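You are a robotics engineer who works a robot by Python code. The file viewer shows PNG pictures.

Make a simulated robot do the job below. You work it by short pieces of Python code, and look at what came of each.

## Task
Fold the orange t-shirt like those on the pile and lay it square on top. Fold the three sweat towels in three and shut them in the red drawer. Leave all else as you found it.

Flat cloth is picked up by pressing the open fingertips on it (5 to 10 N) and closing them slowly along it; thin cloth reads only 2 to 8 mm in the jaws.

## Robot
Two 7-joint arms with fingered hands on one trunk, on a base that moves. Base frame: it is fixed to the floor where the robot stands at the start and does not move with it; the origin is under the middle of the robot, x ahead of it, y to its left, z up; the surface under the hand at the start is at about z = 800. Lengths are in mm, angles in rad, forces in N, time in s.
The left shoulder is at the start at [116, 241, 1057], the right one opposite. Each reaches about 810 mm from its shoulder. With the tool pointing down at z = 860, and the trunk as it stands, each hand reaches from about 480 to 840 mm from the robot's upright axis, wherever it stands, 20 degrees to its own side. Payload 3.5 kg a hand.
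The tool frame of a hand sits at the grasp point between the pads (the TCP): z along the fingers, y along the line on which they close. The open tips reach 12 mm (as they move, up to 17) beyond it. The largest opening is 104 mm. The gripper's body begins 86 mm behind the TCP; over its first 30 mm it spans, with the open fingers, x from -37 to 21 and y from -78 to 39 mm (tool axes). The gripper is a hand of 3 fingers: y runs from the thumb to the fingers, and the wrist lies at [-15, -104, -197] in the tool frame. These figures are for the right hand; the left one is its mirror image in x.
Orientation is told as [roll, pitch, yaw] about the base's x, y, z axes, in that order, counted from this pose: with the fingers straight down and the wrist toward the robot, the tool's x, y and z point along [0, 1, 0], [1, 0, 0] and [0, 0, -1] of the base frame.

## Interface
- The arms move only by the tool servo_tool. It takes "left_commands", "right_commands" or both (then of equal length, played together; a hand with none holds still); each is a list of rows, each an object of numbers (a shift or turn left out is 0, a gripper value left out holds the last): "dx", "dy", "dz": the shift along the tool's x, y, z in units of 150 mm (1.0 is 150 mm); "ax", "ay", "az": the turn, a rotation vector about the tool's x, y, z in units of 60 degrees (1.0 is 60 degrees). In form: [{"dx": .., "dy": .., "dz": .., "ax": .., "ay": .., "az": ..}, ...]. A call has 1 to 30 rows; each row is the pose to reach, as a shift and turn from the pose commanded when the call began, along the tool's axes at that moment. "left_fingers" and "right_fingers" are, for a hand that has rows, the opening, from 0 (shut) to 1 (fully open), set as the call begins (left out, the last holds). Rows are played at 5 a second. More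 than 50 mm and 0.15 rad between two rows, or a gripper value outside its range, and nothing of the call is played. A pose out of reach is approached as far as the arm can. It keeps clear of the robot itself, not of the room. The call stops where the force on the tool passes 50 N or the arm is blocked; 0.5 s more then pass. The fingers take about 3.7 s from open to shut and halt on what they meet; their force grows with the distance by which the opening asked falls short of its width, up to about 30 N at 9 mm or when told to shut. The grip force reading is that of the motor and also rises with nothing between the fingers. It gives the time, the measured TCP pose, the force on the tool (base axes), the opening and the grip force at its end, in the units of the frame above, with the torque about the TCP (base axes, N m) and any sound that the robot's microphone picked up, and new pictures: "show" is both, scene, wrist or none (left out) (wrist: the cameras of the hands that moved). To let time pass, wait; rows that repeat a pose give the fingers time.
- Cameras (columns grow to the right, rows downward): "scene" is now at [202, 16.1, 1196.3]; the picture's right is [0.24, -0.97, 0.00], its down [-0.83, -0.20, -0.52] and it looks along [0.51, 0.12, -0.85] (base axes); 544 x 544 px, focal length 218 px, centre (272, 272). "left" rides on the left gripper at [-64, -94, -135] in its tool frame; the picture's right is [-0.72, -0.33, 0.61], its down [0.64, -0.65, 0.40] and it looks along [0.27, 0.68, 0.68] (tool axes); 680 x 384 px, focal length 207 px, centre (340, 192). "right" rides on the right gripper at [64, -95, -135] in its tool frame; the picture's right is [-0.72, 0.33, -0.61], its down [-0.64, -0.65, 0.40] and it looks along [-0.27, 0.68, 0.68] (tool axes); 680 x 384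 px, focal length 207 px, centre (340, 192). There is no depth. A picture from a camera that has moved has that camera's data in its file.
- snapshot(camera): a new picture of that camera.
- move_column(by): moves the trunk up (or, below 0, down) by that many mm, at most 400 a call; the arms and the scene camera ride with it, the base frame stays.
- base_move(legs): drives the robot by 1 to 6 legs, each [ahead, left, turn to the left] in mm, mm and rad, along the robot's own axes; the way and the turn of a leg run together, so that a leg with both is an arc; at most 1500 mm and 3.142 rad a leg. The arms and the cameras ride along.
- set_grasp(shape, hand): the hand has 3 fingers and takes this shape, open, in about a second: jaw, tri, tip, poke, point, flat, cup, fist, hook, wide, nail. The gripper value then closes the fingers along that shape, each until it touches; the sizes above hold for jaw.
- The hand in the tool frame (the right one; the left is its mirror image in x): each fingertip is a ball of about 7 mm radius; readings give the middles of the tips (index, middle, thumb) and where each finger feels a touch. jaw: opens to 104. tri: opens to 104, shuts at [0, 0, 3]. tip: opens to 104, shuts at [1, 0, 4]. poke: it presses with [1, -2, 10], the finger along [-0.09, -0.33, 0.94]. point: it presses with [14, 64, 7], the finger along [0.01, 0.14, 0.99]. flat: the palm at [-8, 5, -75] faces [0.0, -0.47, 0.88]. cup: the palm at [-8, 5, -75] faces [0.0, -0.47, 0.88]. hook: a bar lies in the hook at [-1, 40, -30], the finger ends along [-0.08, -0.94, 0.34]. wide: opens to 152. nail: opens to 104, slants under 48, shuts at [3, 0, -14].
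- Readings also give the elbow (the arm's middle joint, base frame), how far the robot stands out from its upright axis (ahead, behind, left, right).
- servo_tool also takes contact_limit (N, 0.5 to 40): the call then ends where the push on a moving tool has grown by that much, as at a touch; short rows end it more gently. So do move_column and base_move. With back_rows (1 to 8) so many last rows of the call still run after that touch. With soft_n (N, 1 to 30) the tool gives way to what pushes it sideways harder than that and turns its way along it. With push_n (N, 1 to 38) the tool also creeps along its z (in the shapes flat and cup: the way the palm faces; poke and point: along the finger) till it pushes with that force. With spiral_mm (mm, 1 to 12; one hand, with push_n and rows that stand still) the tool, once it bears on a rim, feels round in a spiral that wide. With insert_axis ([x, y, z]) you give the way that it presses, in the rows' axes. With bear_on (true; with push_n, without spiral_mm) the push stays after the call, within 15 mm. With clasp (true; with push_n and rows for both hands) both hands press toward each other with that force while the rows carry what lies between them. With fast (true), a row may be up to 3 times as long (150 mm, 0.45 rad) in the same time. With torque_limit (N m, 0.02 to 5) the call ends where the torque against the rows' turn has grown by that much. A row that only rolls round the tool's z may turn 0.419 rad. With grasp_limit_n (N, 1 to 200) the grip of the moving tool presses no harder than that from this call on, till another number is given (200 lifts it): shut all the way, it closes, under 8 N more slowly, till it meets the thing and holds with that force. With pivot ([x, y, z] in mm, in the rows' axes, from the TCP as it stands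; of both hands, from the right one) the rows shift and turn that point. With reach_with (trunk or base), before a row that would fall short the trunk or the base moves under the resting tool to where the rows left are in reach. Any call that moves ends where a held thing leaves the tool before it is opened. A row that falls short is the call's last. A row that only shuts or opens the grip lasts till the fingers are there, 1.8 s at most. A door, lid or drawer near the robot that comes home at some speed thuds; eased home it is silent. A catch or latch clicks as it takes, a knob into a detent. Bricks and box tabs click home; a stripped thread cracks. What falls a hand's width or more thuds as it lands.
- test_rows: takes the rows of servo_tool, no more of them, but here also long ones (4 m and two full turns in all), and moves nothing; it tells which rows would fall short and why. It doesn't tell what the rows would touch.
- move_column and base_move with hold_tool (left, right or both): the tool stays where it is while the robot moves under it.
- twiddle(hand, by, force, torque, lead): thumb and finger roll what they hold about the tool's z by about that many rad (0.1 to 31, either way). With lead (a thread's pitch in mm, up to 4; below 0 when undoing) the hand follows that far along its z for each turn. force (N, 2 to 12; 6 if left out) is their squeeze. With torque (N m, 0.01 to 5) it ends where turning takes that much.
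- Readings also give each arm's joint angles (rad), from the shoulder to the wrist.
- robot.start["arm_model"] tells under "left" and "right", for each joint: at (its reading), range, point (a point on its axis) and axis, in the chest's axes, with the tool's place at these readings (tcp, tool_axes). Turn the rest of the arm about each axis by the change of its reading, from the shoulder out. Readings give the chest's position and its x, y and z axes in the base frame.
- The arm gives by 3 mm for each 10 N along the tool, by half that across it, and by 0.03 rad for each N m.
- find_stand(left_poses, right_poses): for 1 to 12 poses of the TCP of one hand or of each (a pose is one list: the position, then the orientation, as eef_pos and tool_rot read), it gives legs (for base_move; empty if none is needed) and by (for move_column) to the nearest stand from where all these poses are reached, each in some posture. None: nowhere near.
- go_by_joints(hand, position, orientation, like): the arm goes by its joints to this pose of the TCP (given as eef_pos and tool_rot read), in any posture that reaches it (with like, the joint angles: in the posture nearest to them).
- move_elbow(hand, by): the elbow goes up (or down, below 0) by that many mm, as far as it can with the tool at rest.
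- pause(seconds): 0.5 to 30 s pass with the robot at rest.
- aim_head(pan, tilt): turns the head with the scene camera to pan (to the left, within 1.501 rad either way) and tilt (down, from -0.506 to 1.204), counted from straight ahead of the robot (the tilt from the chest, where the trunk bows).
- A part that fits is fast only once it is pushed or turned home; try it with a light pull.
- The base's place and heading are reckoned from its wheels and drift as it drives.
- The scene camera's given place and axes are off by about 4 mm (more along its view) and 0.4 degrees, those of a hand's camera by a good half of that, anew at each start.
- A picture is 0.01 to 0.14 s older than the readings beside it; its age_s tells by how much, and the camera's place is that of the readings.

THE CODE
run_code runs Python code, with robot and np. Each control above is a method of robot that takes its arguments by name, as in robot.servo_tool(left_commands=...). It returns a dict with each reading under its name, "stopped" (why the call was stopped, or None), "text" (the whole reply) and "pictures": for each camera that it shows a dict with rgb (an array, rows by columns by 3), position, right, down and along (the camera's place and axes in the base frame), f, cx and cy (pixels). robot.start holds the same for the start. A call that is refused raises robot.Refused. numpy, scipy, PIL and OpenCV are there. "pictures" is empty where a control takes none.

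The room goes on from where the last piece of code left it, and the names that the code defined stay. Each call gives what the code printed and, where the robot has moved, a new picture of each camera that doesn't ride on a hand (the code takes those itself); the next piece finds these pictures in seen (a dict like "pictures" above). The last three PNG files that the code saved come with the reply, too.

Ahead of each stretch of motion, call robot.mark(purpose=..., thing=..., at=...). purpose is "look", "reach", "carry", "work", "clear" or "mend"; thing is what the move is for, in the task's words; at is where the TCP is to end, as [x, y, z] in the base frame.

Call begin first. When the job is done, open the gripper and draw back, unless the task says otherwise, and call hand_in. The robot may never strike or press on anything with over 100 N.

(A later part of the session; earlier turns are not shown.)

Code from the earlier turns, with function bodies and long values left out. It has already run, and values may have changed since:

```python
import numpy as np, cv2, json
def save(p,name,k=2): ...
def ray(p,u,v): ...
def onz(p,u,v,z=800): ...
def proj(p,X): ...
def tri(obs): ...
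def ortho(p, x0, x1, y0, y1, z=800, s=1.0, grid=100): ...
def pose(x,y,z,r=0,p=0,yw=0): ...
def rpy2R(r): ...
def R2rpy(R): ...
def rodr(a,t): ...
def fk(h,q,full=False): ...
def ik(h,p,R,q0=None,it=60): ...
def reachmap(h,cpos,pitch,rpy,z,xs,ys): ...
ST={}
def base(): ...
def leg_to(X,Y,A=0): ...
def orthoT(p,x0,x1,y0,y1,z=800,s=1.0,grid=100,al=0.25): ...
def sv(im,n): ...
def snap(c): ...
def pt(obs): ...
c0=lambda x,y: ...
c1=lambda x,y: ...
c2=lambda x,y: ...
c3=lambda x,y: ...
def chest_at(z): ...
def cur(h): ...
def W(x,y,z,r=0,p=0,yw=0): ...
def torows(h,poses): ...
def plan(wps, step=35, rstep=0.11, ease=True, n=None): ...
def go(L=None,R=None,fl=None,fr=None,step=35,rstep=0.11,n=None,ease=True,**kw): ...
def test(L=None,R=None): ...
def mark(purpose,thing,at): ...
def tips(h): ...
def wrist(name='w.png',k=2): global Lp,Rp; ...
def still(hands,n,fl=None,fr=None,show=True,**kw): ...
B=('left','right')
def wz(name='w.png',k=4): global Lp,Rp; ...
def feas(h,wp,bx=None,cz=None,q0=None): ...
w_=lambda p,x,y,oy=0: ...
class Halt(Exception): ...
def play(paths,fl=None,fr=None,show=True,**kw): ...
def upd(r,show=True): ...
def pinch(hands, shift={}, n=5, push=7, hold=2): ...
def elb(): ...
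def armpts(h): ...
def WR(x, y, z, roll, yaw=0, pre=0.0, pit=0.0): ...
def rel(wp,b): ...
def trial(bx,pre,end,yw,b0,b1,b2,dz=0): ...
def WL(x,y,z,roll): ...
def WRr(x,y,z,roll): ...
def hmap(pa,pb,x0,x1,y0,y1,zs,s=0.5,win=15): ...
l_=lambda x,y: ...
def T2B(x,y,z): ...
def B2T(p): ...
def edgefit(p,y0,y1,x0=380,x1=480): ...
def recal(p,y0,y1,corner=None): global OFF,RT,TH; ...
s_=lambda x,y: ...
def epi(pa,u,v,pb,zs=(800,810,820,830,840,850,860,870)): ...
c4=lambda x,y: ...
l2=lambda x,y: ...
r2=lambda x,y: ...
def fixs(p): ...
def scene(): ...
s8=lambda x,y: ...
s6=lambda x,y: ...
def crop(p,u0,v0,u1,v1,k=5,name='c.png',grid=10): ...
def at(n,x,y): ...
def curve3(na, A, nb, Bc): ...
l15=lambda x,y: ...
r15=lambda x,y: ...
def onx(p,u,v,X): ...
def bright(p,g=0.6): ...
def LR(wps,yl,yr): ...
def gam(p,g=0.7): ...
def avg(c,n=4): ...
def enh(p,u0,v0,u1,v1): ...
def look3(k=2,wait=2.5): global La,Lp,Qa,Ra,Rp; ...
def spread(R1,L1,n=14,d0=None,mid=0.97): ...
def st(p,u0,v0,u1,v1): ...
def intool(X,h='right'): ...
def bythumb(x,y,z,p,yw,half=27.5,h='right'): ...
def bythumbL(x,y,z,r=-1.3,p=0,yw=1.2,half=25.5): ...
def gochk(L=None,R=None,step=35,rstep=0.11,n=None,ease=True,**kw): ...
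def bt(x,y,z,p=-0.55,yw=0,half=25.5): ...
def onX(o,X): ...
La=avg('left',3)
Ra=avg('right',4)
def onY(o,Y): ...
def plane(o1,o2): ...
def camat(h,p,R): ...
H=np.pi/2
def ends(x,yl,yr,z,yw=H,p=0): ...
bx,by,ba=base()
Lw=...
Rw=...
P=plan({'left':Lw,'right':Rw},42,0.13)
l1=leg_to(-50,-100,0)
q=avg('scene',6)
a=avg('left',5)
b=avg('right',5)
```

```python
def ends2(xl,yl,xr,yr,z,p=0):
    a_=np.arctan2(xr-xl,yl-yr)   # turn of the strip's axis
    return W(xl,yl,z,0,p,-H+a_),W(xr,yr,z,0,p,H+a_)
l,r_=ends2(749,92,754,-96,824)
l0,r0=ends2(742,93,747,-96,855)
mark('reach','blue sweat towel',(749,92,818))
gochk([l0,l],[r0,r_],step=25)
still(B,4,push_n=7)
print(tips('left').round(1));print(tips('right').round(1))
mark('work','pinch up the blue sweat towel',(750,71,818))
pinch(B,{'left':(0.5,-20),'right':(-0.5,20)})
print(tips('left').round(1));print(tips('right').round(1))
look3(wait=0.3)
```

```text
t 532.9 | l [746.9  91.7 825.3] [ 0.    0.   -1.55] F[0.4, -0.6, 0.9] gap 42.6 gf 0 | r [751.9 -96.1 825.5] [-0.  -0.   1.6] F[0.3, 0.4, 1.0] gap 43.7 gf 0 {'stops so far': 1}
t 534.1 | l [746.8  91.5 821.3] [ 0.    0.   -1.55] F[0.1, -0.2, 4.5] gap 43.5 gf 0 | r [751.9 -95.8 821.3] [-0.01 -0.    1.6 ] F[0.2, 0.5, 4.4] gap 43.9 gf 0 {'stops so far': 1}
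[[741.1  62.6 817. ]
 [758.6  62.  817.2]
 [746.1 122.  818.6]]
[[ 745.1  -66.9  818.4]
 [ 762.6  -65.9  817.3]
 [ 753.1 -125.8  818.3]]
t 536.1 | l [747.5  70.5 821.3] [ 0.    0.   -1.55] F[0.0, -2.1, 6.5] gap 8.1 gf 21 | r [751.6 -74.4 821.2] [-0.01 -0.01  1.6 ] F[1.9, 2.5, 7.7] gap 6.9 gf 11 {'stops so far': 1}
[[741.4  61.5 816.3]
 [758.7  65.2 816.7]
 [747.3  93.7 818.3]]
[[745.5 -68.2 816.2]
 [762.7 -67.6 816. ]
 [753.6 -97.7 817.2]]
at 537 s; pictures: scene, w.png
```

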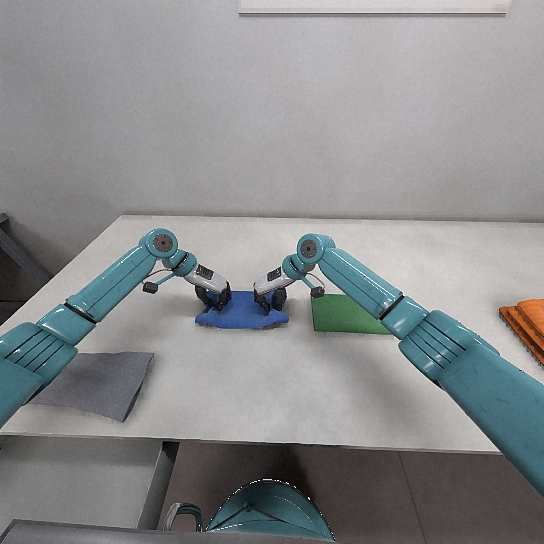

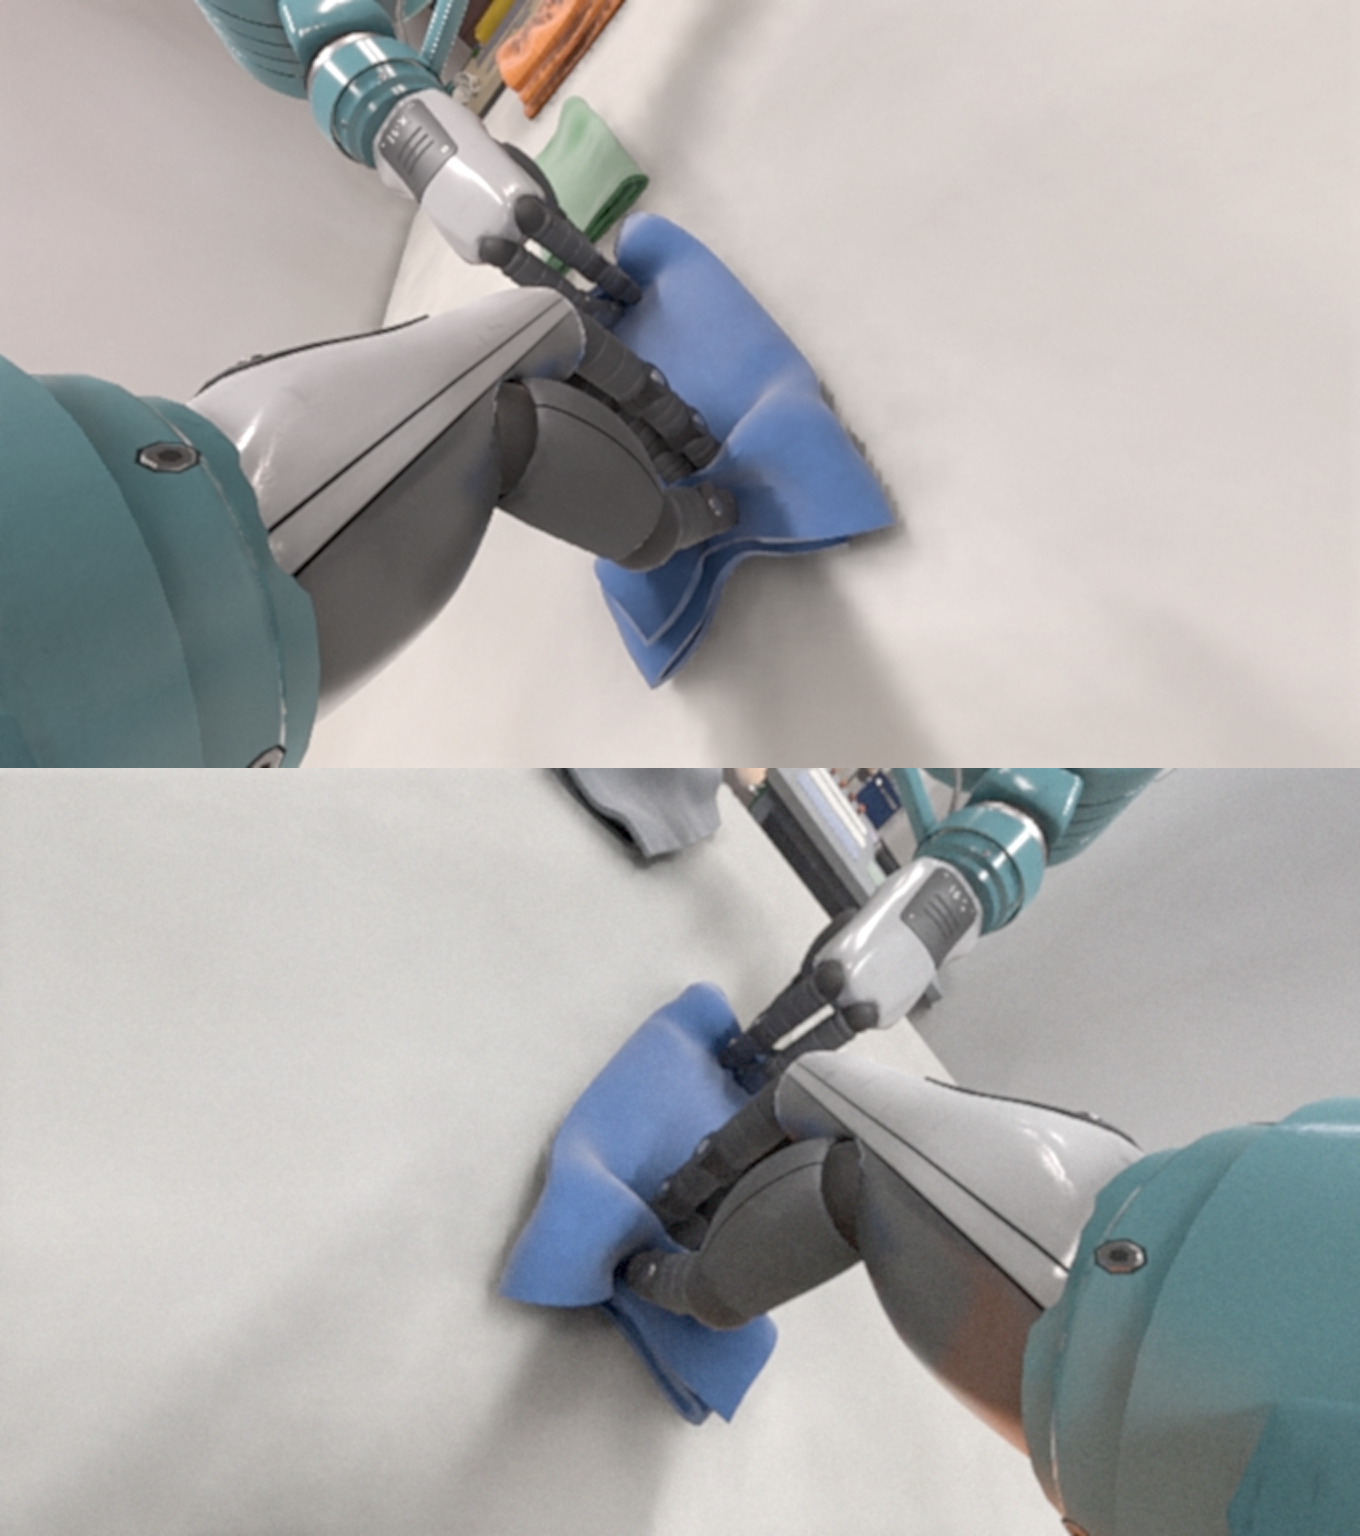

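```python
mark('carry','blue sweat towel',(735,70,880))
pl,Rl=cur('left');pr,Rr=cur('right')
still(B,1,fl=0,fr=0,push_n=5)
go([(pl+[0,-1,8],Rl),(pl+[-3,-2,30],Rl),(pl+[-15,-2,60],Rl)],[(pr+[0,1,8],Rr),(pr+[-3,2,30],Rr),(pr+[-15,2,60],Rr)],step=14)
print(tips('left').round(1));print(tips('right').round(1))
look3(wait=0.5)
```

```text
t 537.7 | l [747.3  69.2 822.4] [ 0.   -0.   -1.55] F[-1.5, -3.2, 8.2] gap 0.0 gf 30 | r [751.4 -74.3 821.9] [-0.01 -0.    1.6 ] F[1.1, 2.7, 5.9] gap 0.0 gf 30 {'stops so far': 1}
t 539.5 | l [733.1  70.6 877.9] [ 0.    0.   -1.54] F[-0.3, -3.3, -0.4] gap 0.0 gf 30 | r [737.5 -74.1 877.7] [-0.01 -0.    1.6 ] F[1.2, 2.7, -0.7] gap 0.0 gf 30 {'stops so far': 1}
[[724.9  68.3 874.9]
 [744.9  69.1 872. ]
 [731.8  88.9 874.2]]
[[730.9 -71.4 874.2]
 [747.  -70.9 872.8]
 [738.4 -90.3 874.6]]
at 540 s; pictures: scene, w.png
```

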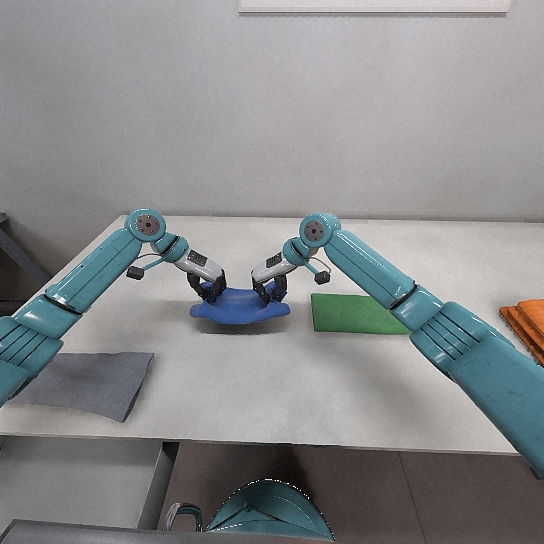

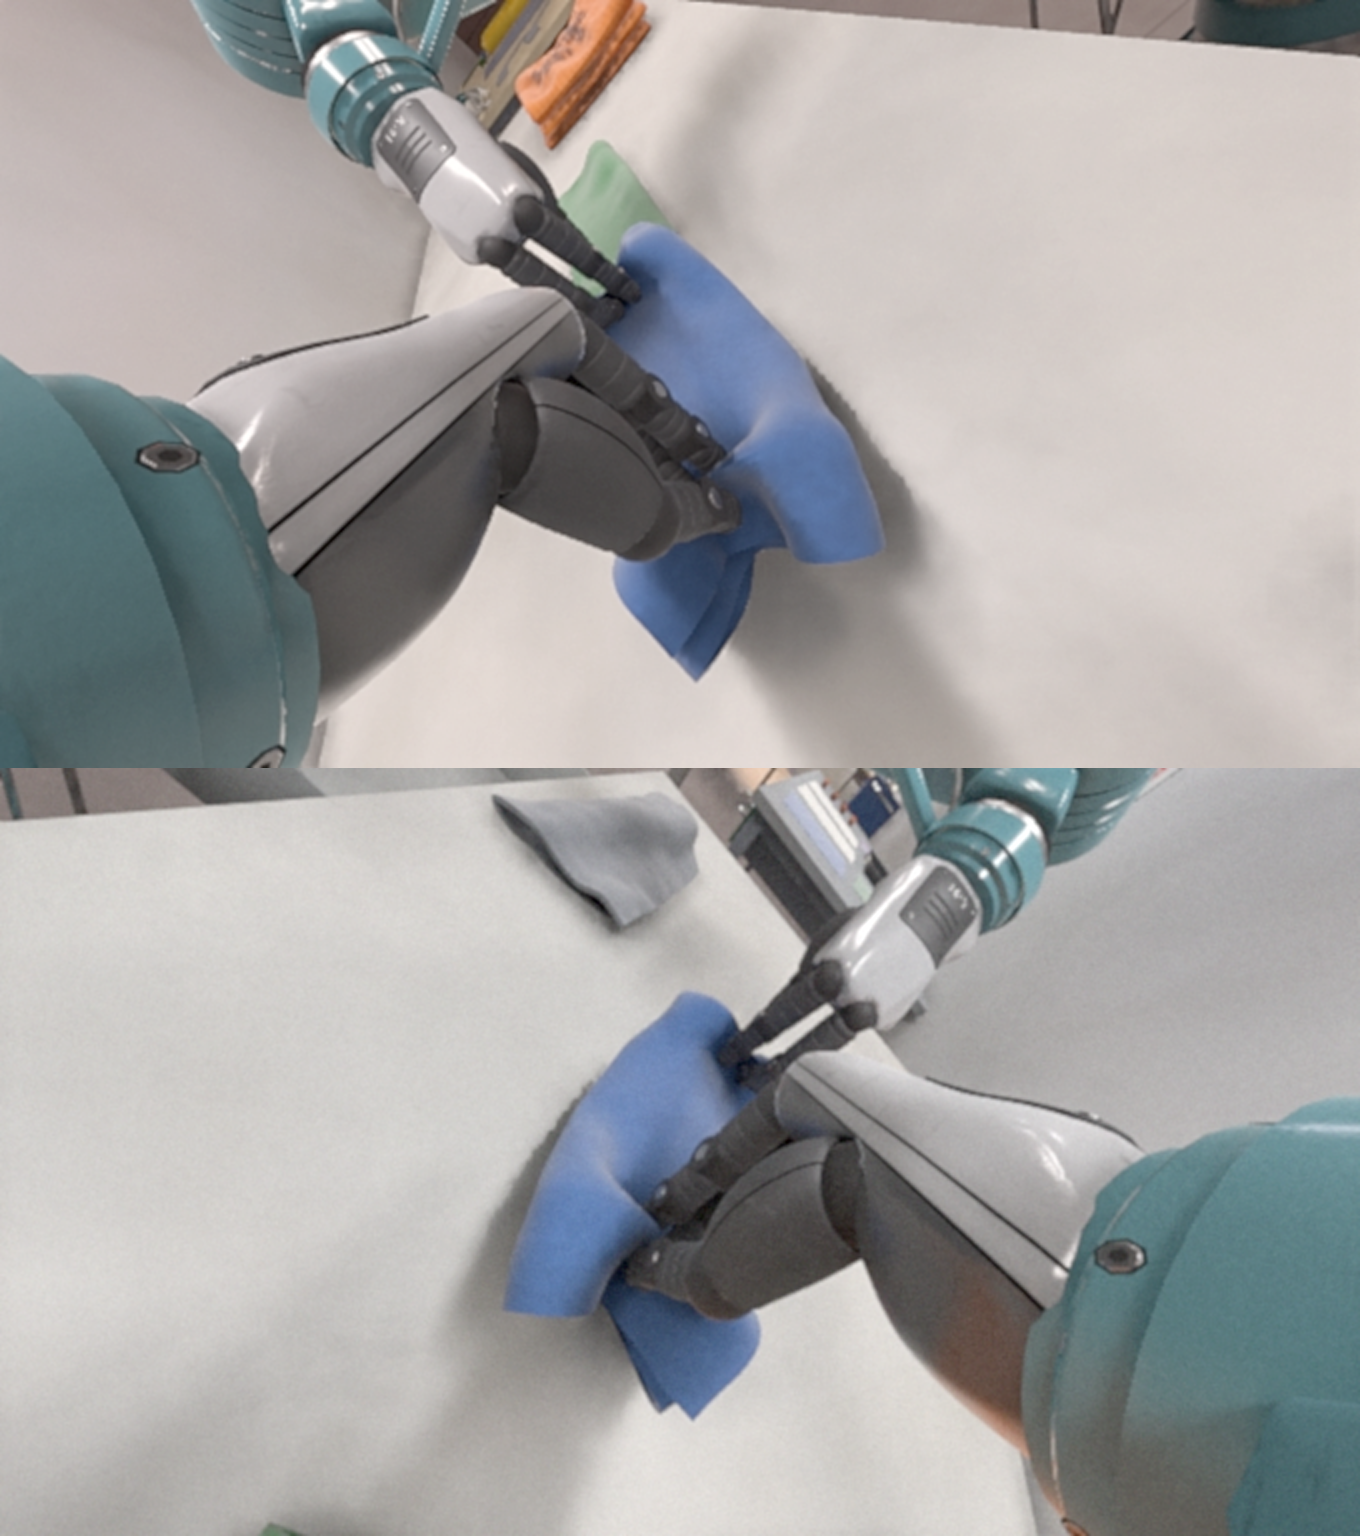

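```python
mark('carry','blue sweat towel',(380,404,900))
bx,by,ba=base()
l,r_=ends2(bx+488,by+12+70,bx+490.3,by+12-70,902)
gochk([l],[r_],step=30)
l1=leg_to(-35,-80,0.016)
upd(robot.base_move(legs=[l1,[-70,403,0]]))
print(base());elb()
look3(wait=0.3)
```

```text
t 541.1 | l [690.2 -19.5 901.4] [ 0.    0.01 -1.55] F[0.5, -0.6, 0.0] gap 0.0 gf 30 | r [ 691.9 -159.8  901.7] [ 0.   -0.    1.59] F[0.9, 0.6, -0.3] gap 0.0 gf 30 {'stops so far': 1}
t 545.3 | l [369.  413.2 901.3] [ 0.    0.   -1.54] F[-0.1, -0.7, 0.1] gap 0.0 gf 30 | r [373.3 273.4 902.2] [0.  0.  1.6] F[0.4, 0.4, -0.1] gap 0.0 gf 30 {'stops so far': 1}
[-119.45460344  318.90888212    0.02275264]
left elbow [187. 688. 992.] [1.07, 0.478, -0.763, 1.707, 1.384, -1.517, -0.634]
right elbow [ 215.  -24. 1002.] [1.131, 0.443, -0.85, 1.665, 1.407, -1.464, -0.623]
at 546 s; pictures: scene, w.png
```

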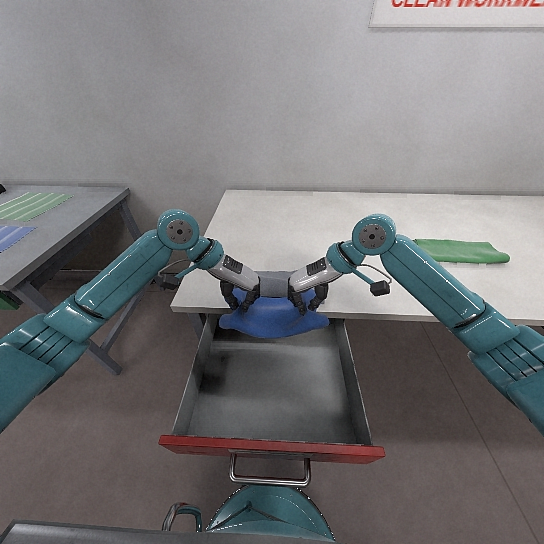

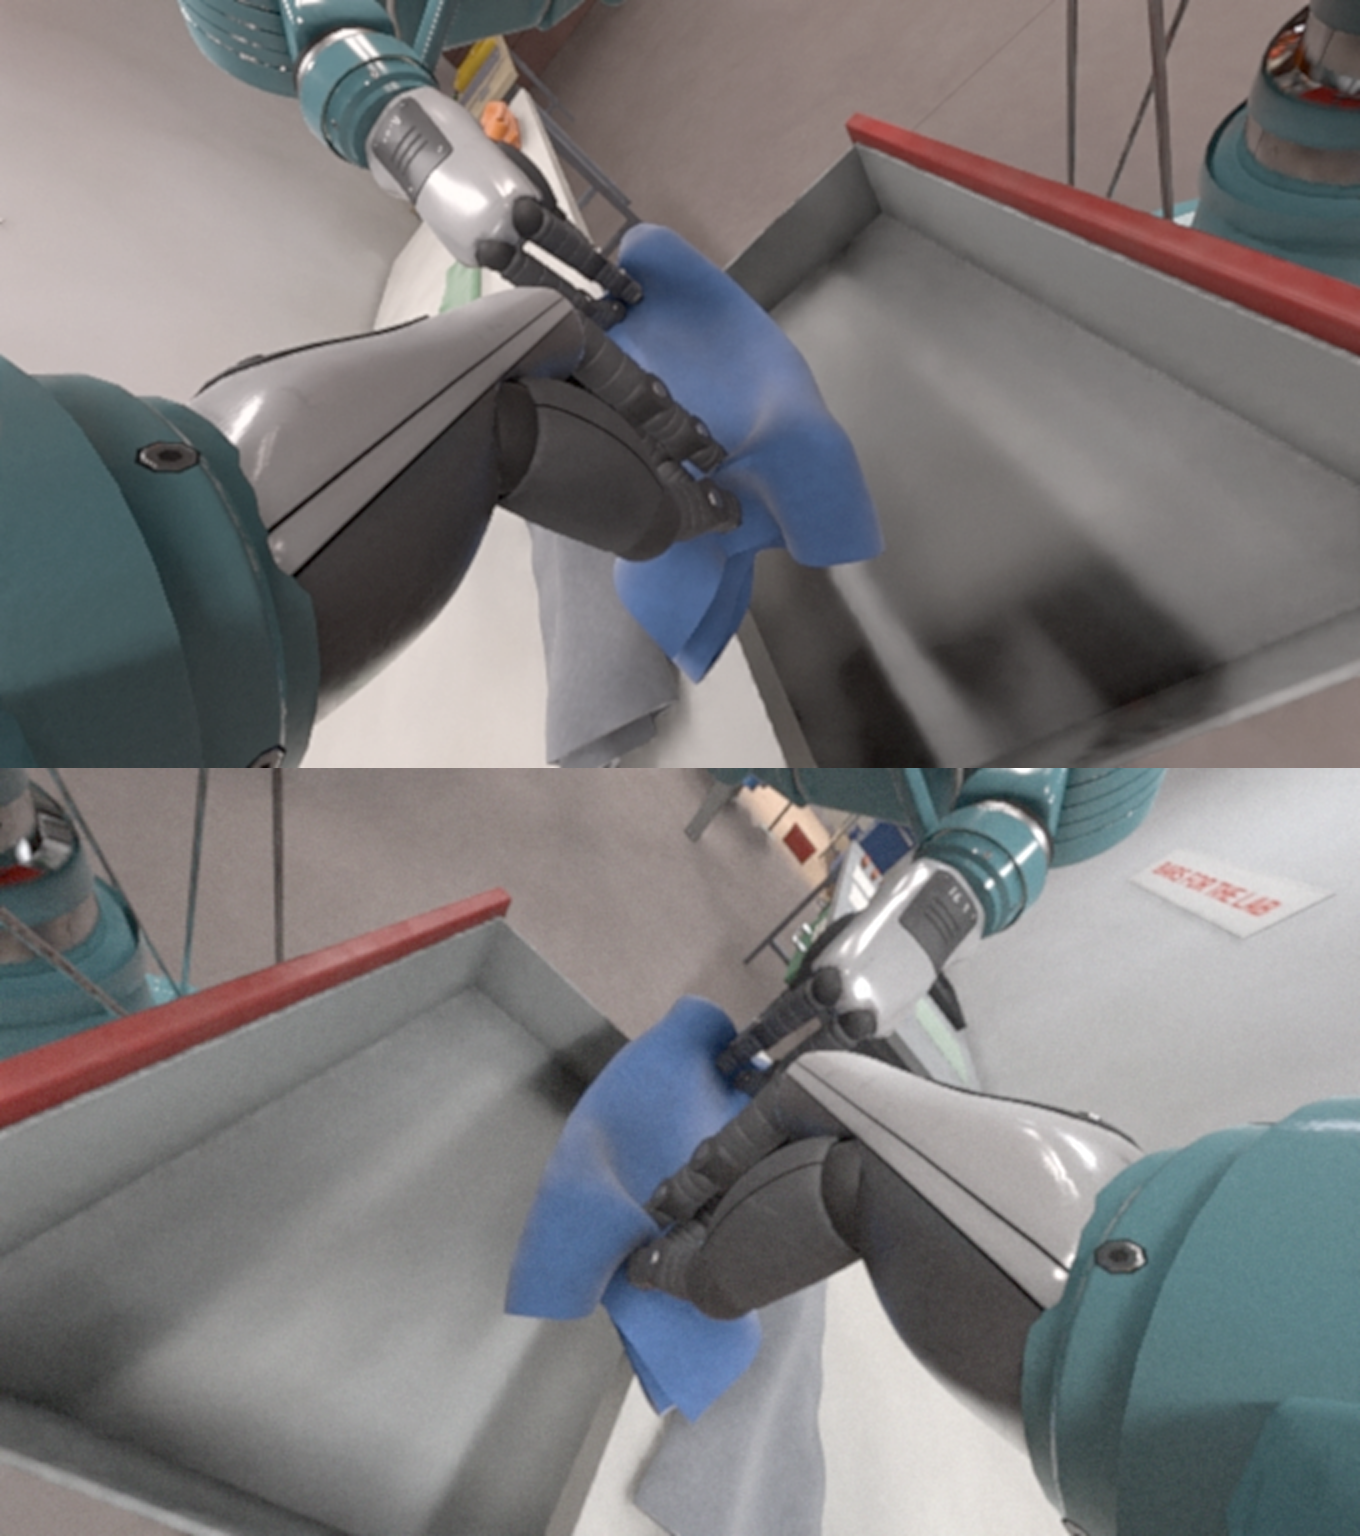

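```python
q=avg('scene',6)
crop(gam(q),150,290,400,500,k=5,name='c0.png')
print(edgefit(q,-300,100),edgefit(q,540,630))
crop(gam(La),400,40,500,140,k=7,name='c1.png')
crop(gam(Ra),190,50,290,150,k=7,name='c2.png')
```

```text
(array([ -0.02357816, 447.55081069]), np.int64(205)) (array([ -0.05626344, 464.36168654]), np.int64(85))
at 546 s; pictures: c0.png, c1.png, c2.png
```

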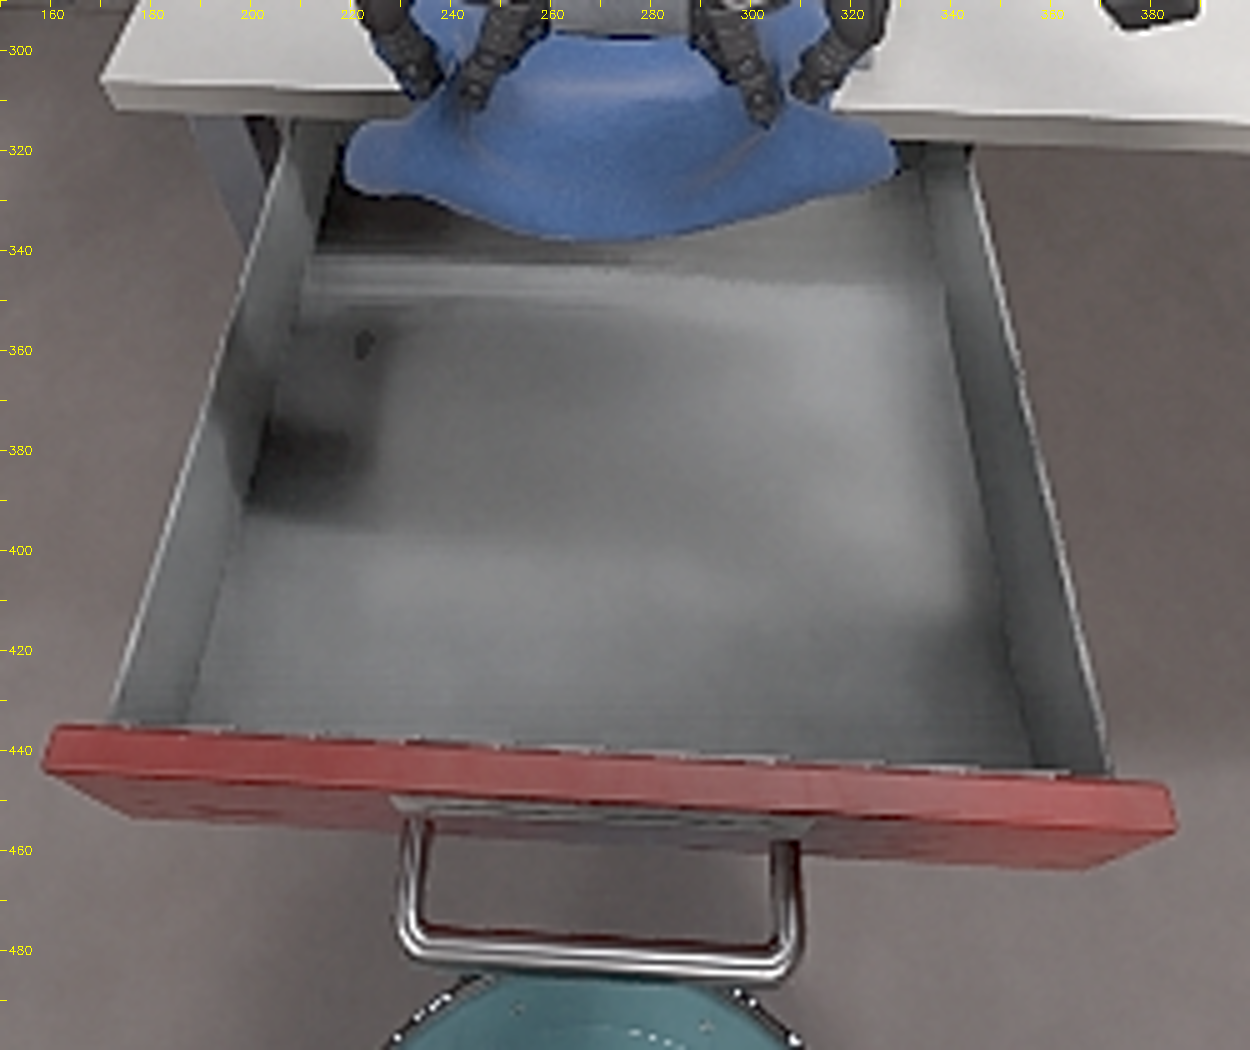

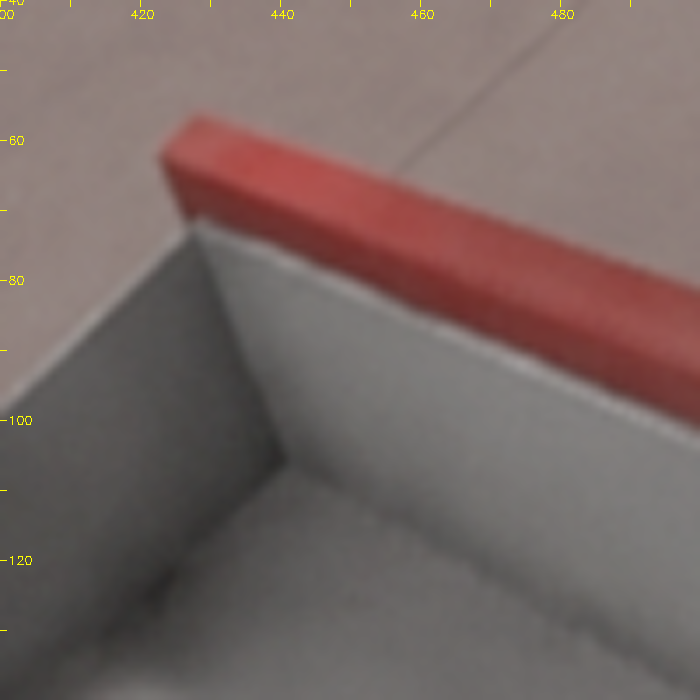

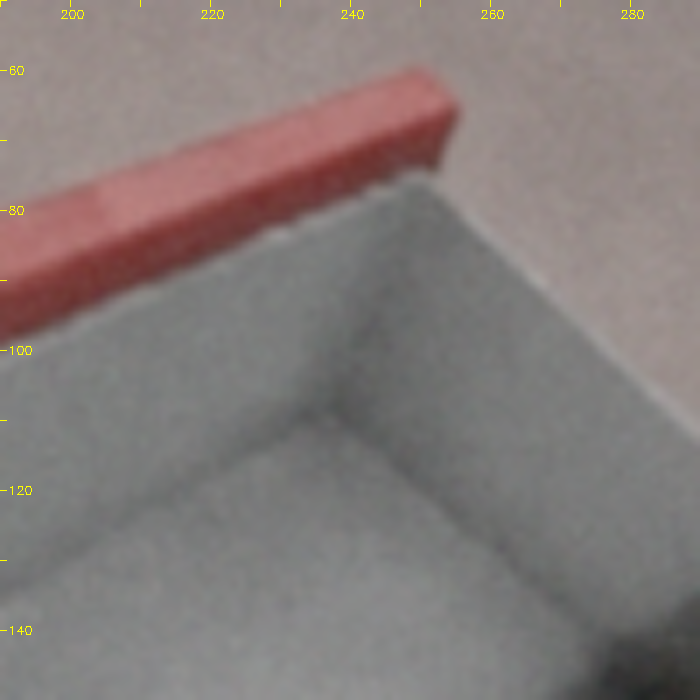

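```python
print('panel R',pt([at('c1',160,155),at('c0',1164,786)]),'panel L',pt([at('c2',459,108),at('c0',58,726)]))
print('rim R',pt([at('c1',197,228),at('c0',1108,775)]),'rim L',pt([at('c2',420,178),at('c0',110,722)]))
for X in (146,150,154):print('floor corners',onX(at('c1',287,460),X),onX(at('c2',325,402),X))
for z in (648,654):print(z,[B2T(onz(*at('c0',*o),z)).round().tolist() for o in [(186,720),(320,230),(1035,765),(925,200),(918,170)]])
print('table edge',[B2T(onz(*o,800)).round(1).tolist() for o in (l2(735,637),l2(783,765),r2(633,1378),r2(548,1533))])
wl=[(362,860),(358,790),(372,725),(392,690),(395,672)]
Lw=[ends2(x-1.5,337+70,x+1.5,337-70,z)[0] for x,z in wl];Rw=[ends2(x-1.5,337+70,x+1.5,337-70,z)[1] for x,z in wl]
P=plan({'left':Lw,'right':Rw},30);test(P['left'],P['right'])
```

```text
panel R (array([145.9, 112.4, 765.1]), [array([-0.7,  0.1]), array([-0.3,  0.6])]) panel L (array([132.5, 553.7, 763.8]), [array([1.1, 0.2]), array([0.4, 1. ])])
rim R (array([150.5, 128.1, 749.8]), [array([-0.7,  0.1]), array([-0.3,  0.6])]) rim L (array([137.4, 538.7, 748.6]), [array([1.3, 0.2]), array([0.5, 1.1])])
floor corners [146. 117. 644.] [146.  513.6 679.8]
floor corners [150.  127.  654.1] [150.  505.5 688.4]
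floor corners [154.  137.  664.3] [154.  497.4 697. ]
648 [[158.0, 542.0, 648.0], [429.0, 548.0, 648.0], [171.0, 126.0, 648.0], [483.0, 136.0, 648.0], [507.0, 137.0, 648.0]]
654 [[157.0, 540.0, 654.0], [426.0, 546.0, 654.0], [170.0, 128.0, 654.0], [479.0, 138.0, 654.0], [503.0, 139.0, 654.0]]
table edge [[436.2, 454.3, 800.0], [435.3, 510.8, 800.0], [440.7, 251.3, 800.0], [431.6, 176.0, 800.0]]
every row is in reach
left fingertips at the last pose, as now bent (base frame): [[498.0, 227.0, 668.0], [516.0, 220.0, 667.0], [511.0, 243.0, 668.0]]
right fingertips at the last pose, as now bent (base frame): [[449.0, 100.0, 668.0], [465.0, 94.0, 667.0], [450.0, 80.0, 669.0]]
at 546 s; pictures: scene
```

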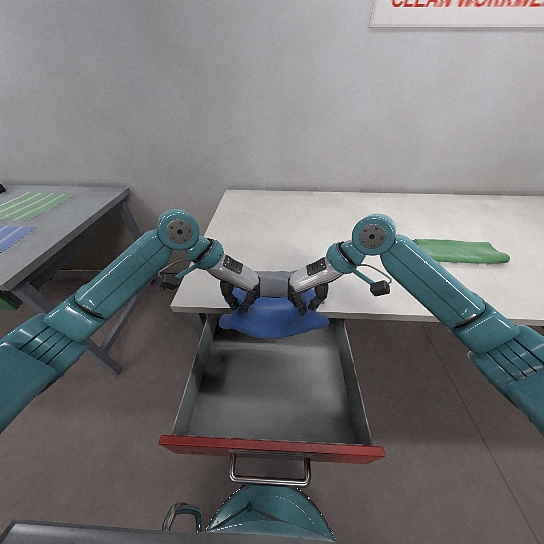

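```python
print('near edge',[B2T(onz(*at('c0',600,240),z)).round().tolist() for z in (890,870,850)],'far sil',[B2T(onz(*at('c0',600,36),z)).round().tolist() for z in (900,880,860)])
mark('carry','blue sweat towel',(376,410,674))
wl=[(362,860),(360,790),(374,735),(376,700)]
E=lambda x,z,d=70,yc=340:ends2(x-d*0.026,yc+d,x+d*0.026,yc-d,z)
gochk([E(x,z)[0] for x,z in wl],[E(x,z)[1] for x,z in wl],step=28)
look3(wait=0.3)
```

```text
near edge [[296.0, 346.0, 890.0], [307.0, 347.0, 870.0], [319.0, 348.0, 850.0]] far sil [[401.0, 354.0, 900.0], [418.0, 355.0, 880.0], [435.0, 357.0, 860.0]]
t 548.7 | l [373.9 410.6 699.5] [ 0.    0.01 -1.55] F[0.1, -1.0, 0.3] gap 0.0 gf 30 | r [377.1 270.4 699.8] [0.  0.  1.6] F[0.8, 0.5, 0.3] gap 0.0 gf 30 {'stops so far': 1}
at 549 s; pictures: scene, w.png
```

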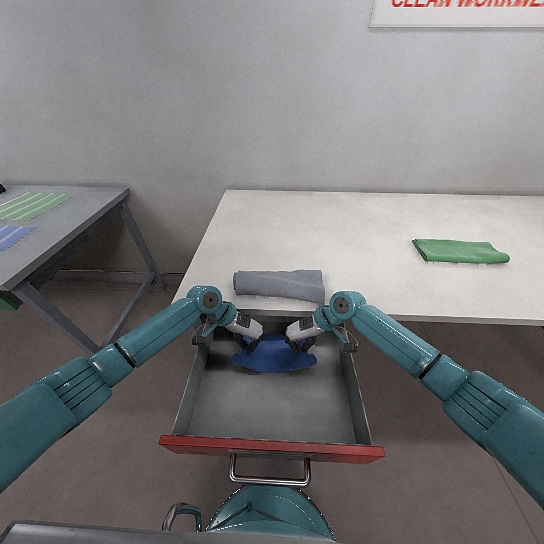

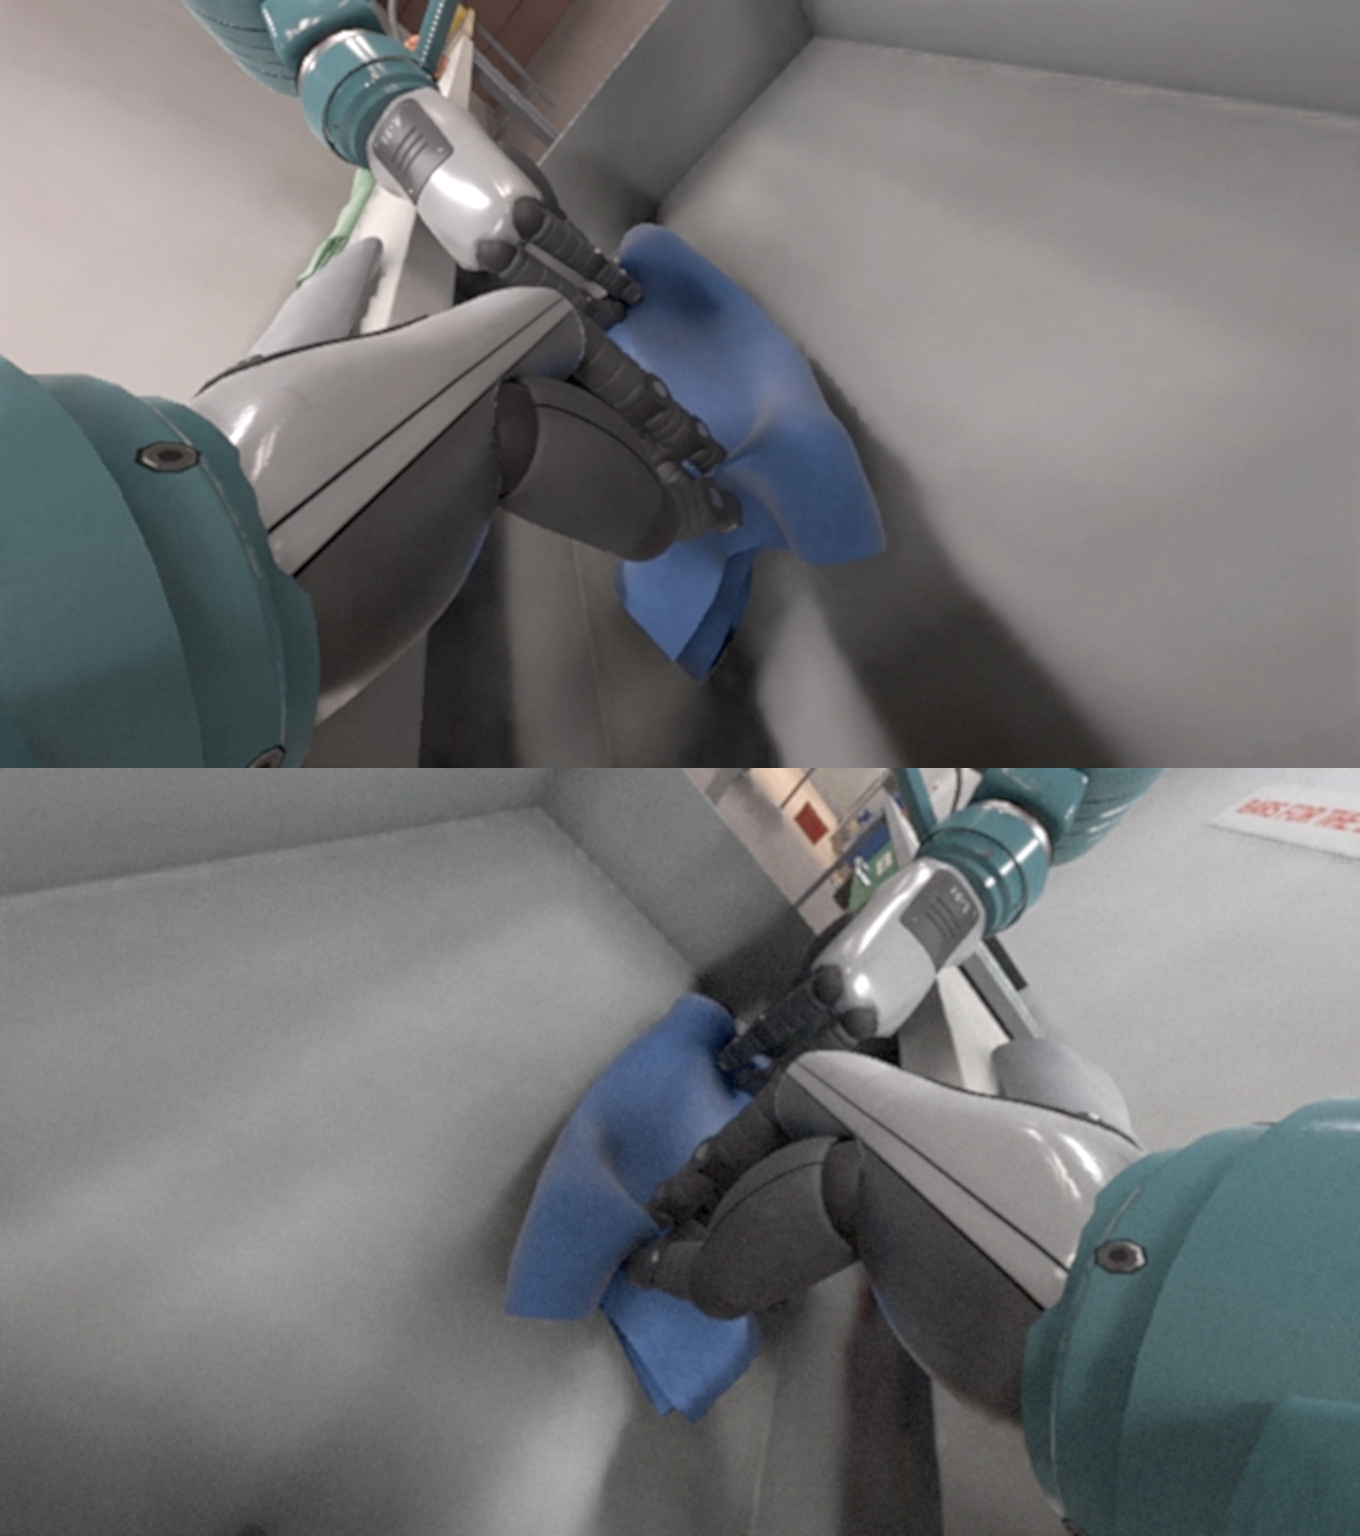

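```python
gochk([E(376,678,71.5)[0]],[E(376,678,71.5)[1]],n=4)
mark('clear','blue sweat towel',(374,432,760))
def release(x,z,d0,yc,ds=(2,5,9,13,17,20,21)):
    P={'left':[E(x,z,d0+s,yc)[0] for s in ds],'right':[E(x,z,d0+s,yc)[1] for s in ds]}
    return play(P,fl=0.42,fr=0.42)
release(376,678.5,71.5,340)
look3(wait=0.3)
```

```text
t 550.0 | l [374.6 410.8 679.5] [ 0.   -0.   -1.55] F[-0.2, -0.8, 3.2] gap 0.0 gf 30 | r [378.5 268.9 678.9] [ 0.  -0.   1.6] F[0.6, 0.7, 2.0] gap 0.0 gf 30 {'stops so far': 1}
t 551.9 | l [372.8 432.5 678. ] [-0.01 -0.   -1.55] F[-0.3, -1.6, 0.1] gap 26.0 gf 4 | r [378.6 246.8 678.3] [-0.   0.   1.6] F[0.8, 0.9, 0.5] gap 25.1 gf 4 {'stops so far': 1}
at 553 s; pictures: scene, w.png
```

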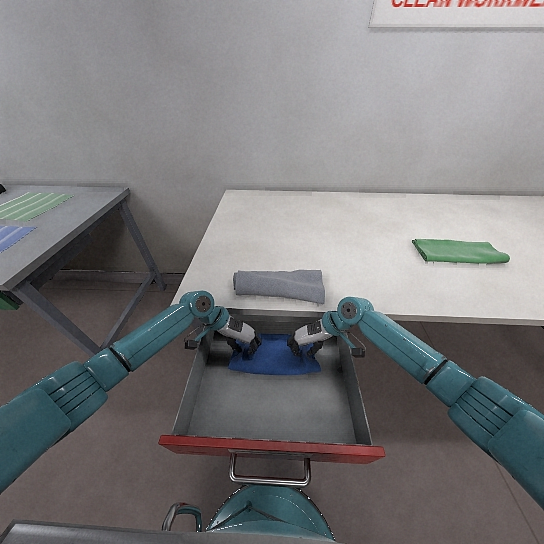

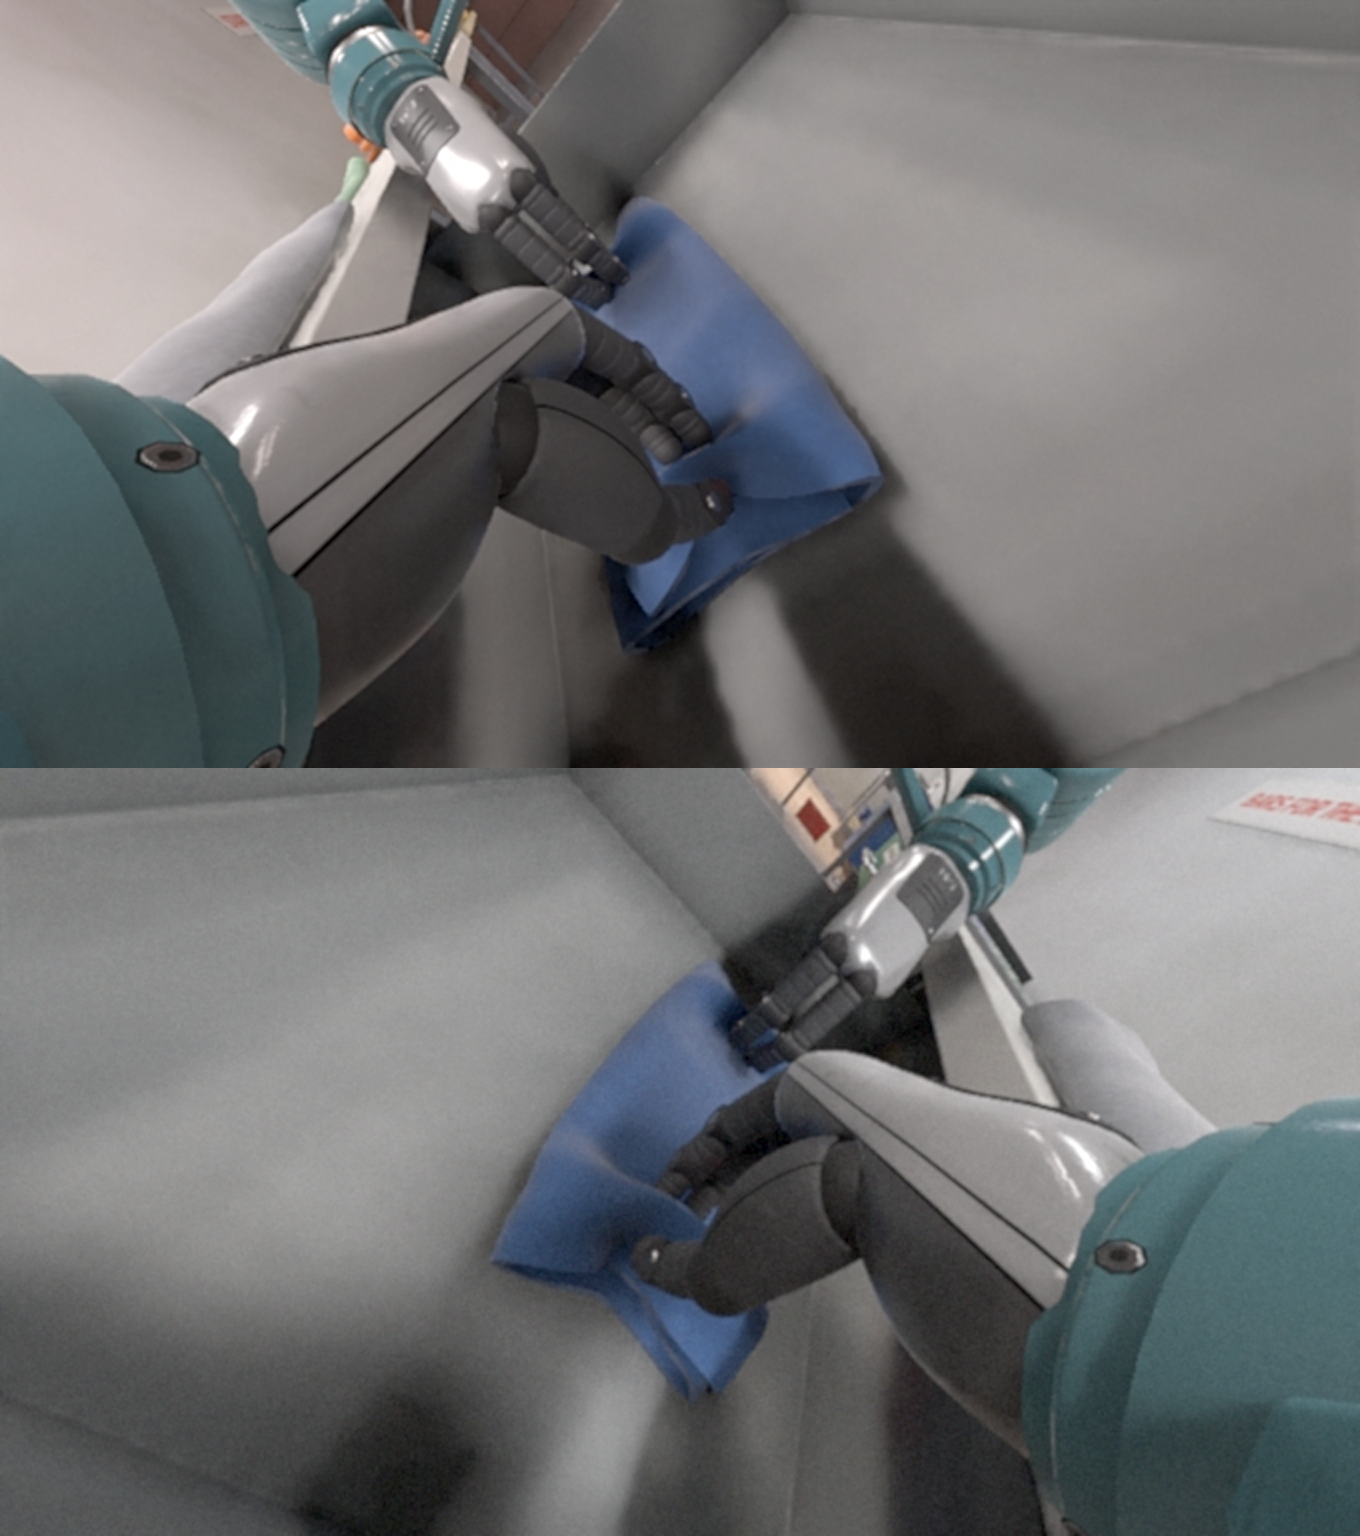

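```python
print(ST['left_fingertips'],ST['right_fingertips'],ST.get('left_touch'),ST.get('right_touch'))
a=avg('left',6);b=avg('right',6)
crop(st(a,280,170,460,340),280,170,460,340,k=6,name='c1.png')
crop(st(b,230,160,410,330),230,160,410,330,k=6,name='c2.png')
```

```text
[[-6.3, 18.2, 1.8], [10.6, 21.0, 1.5], [-0.9, -5.2, -0.7]] [[6.1, 18.5, 2.9], [-10.6, 21.8, 2.7], [1.1, -8.0, -0.2]] [[-7.5, 5.9, -6.5], [7.1, 2.6, -3.6], [-1.7, -4.1, -6.9]] [None, None, [2.5, -26.9, 12.5]]
at 553 s; pictures: c1.png, c2.png
```

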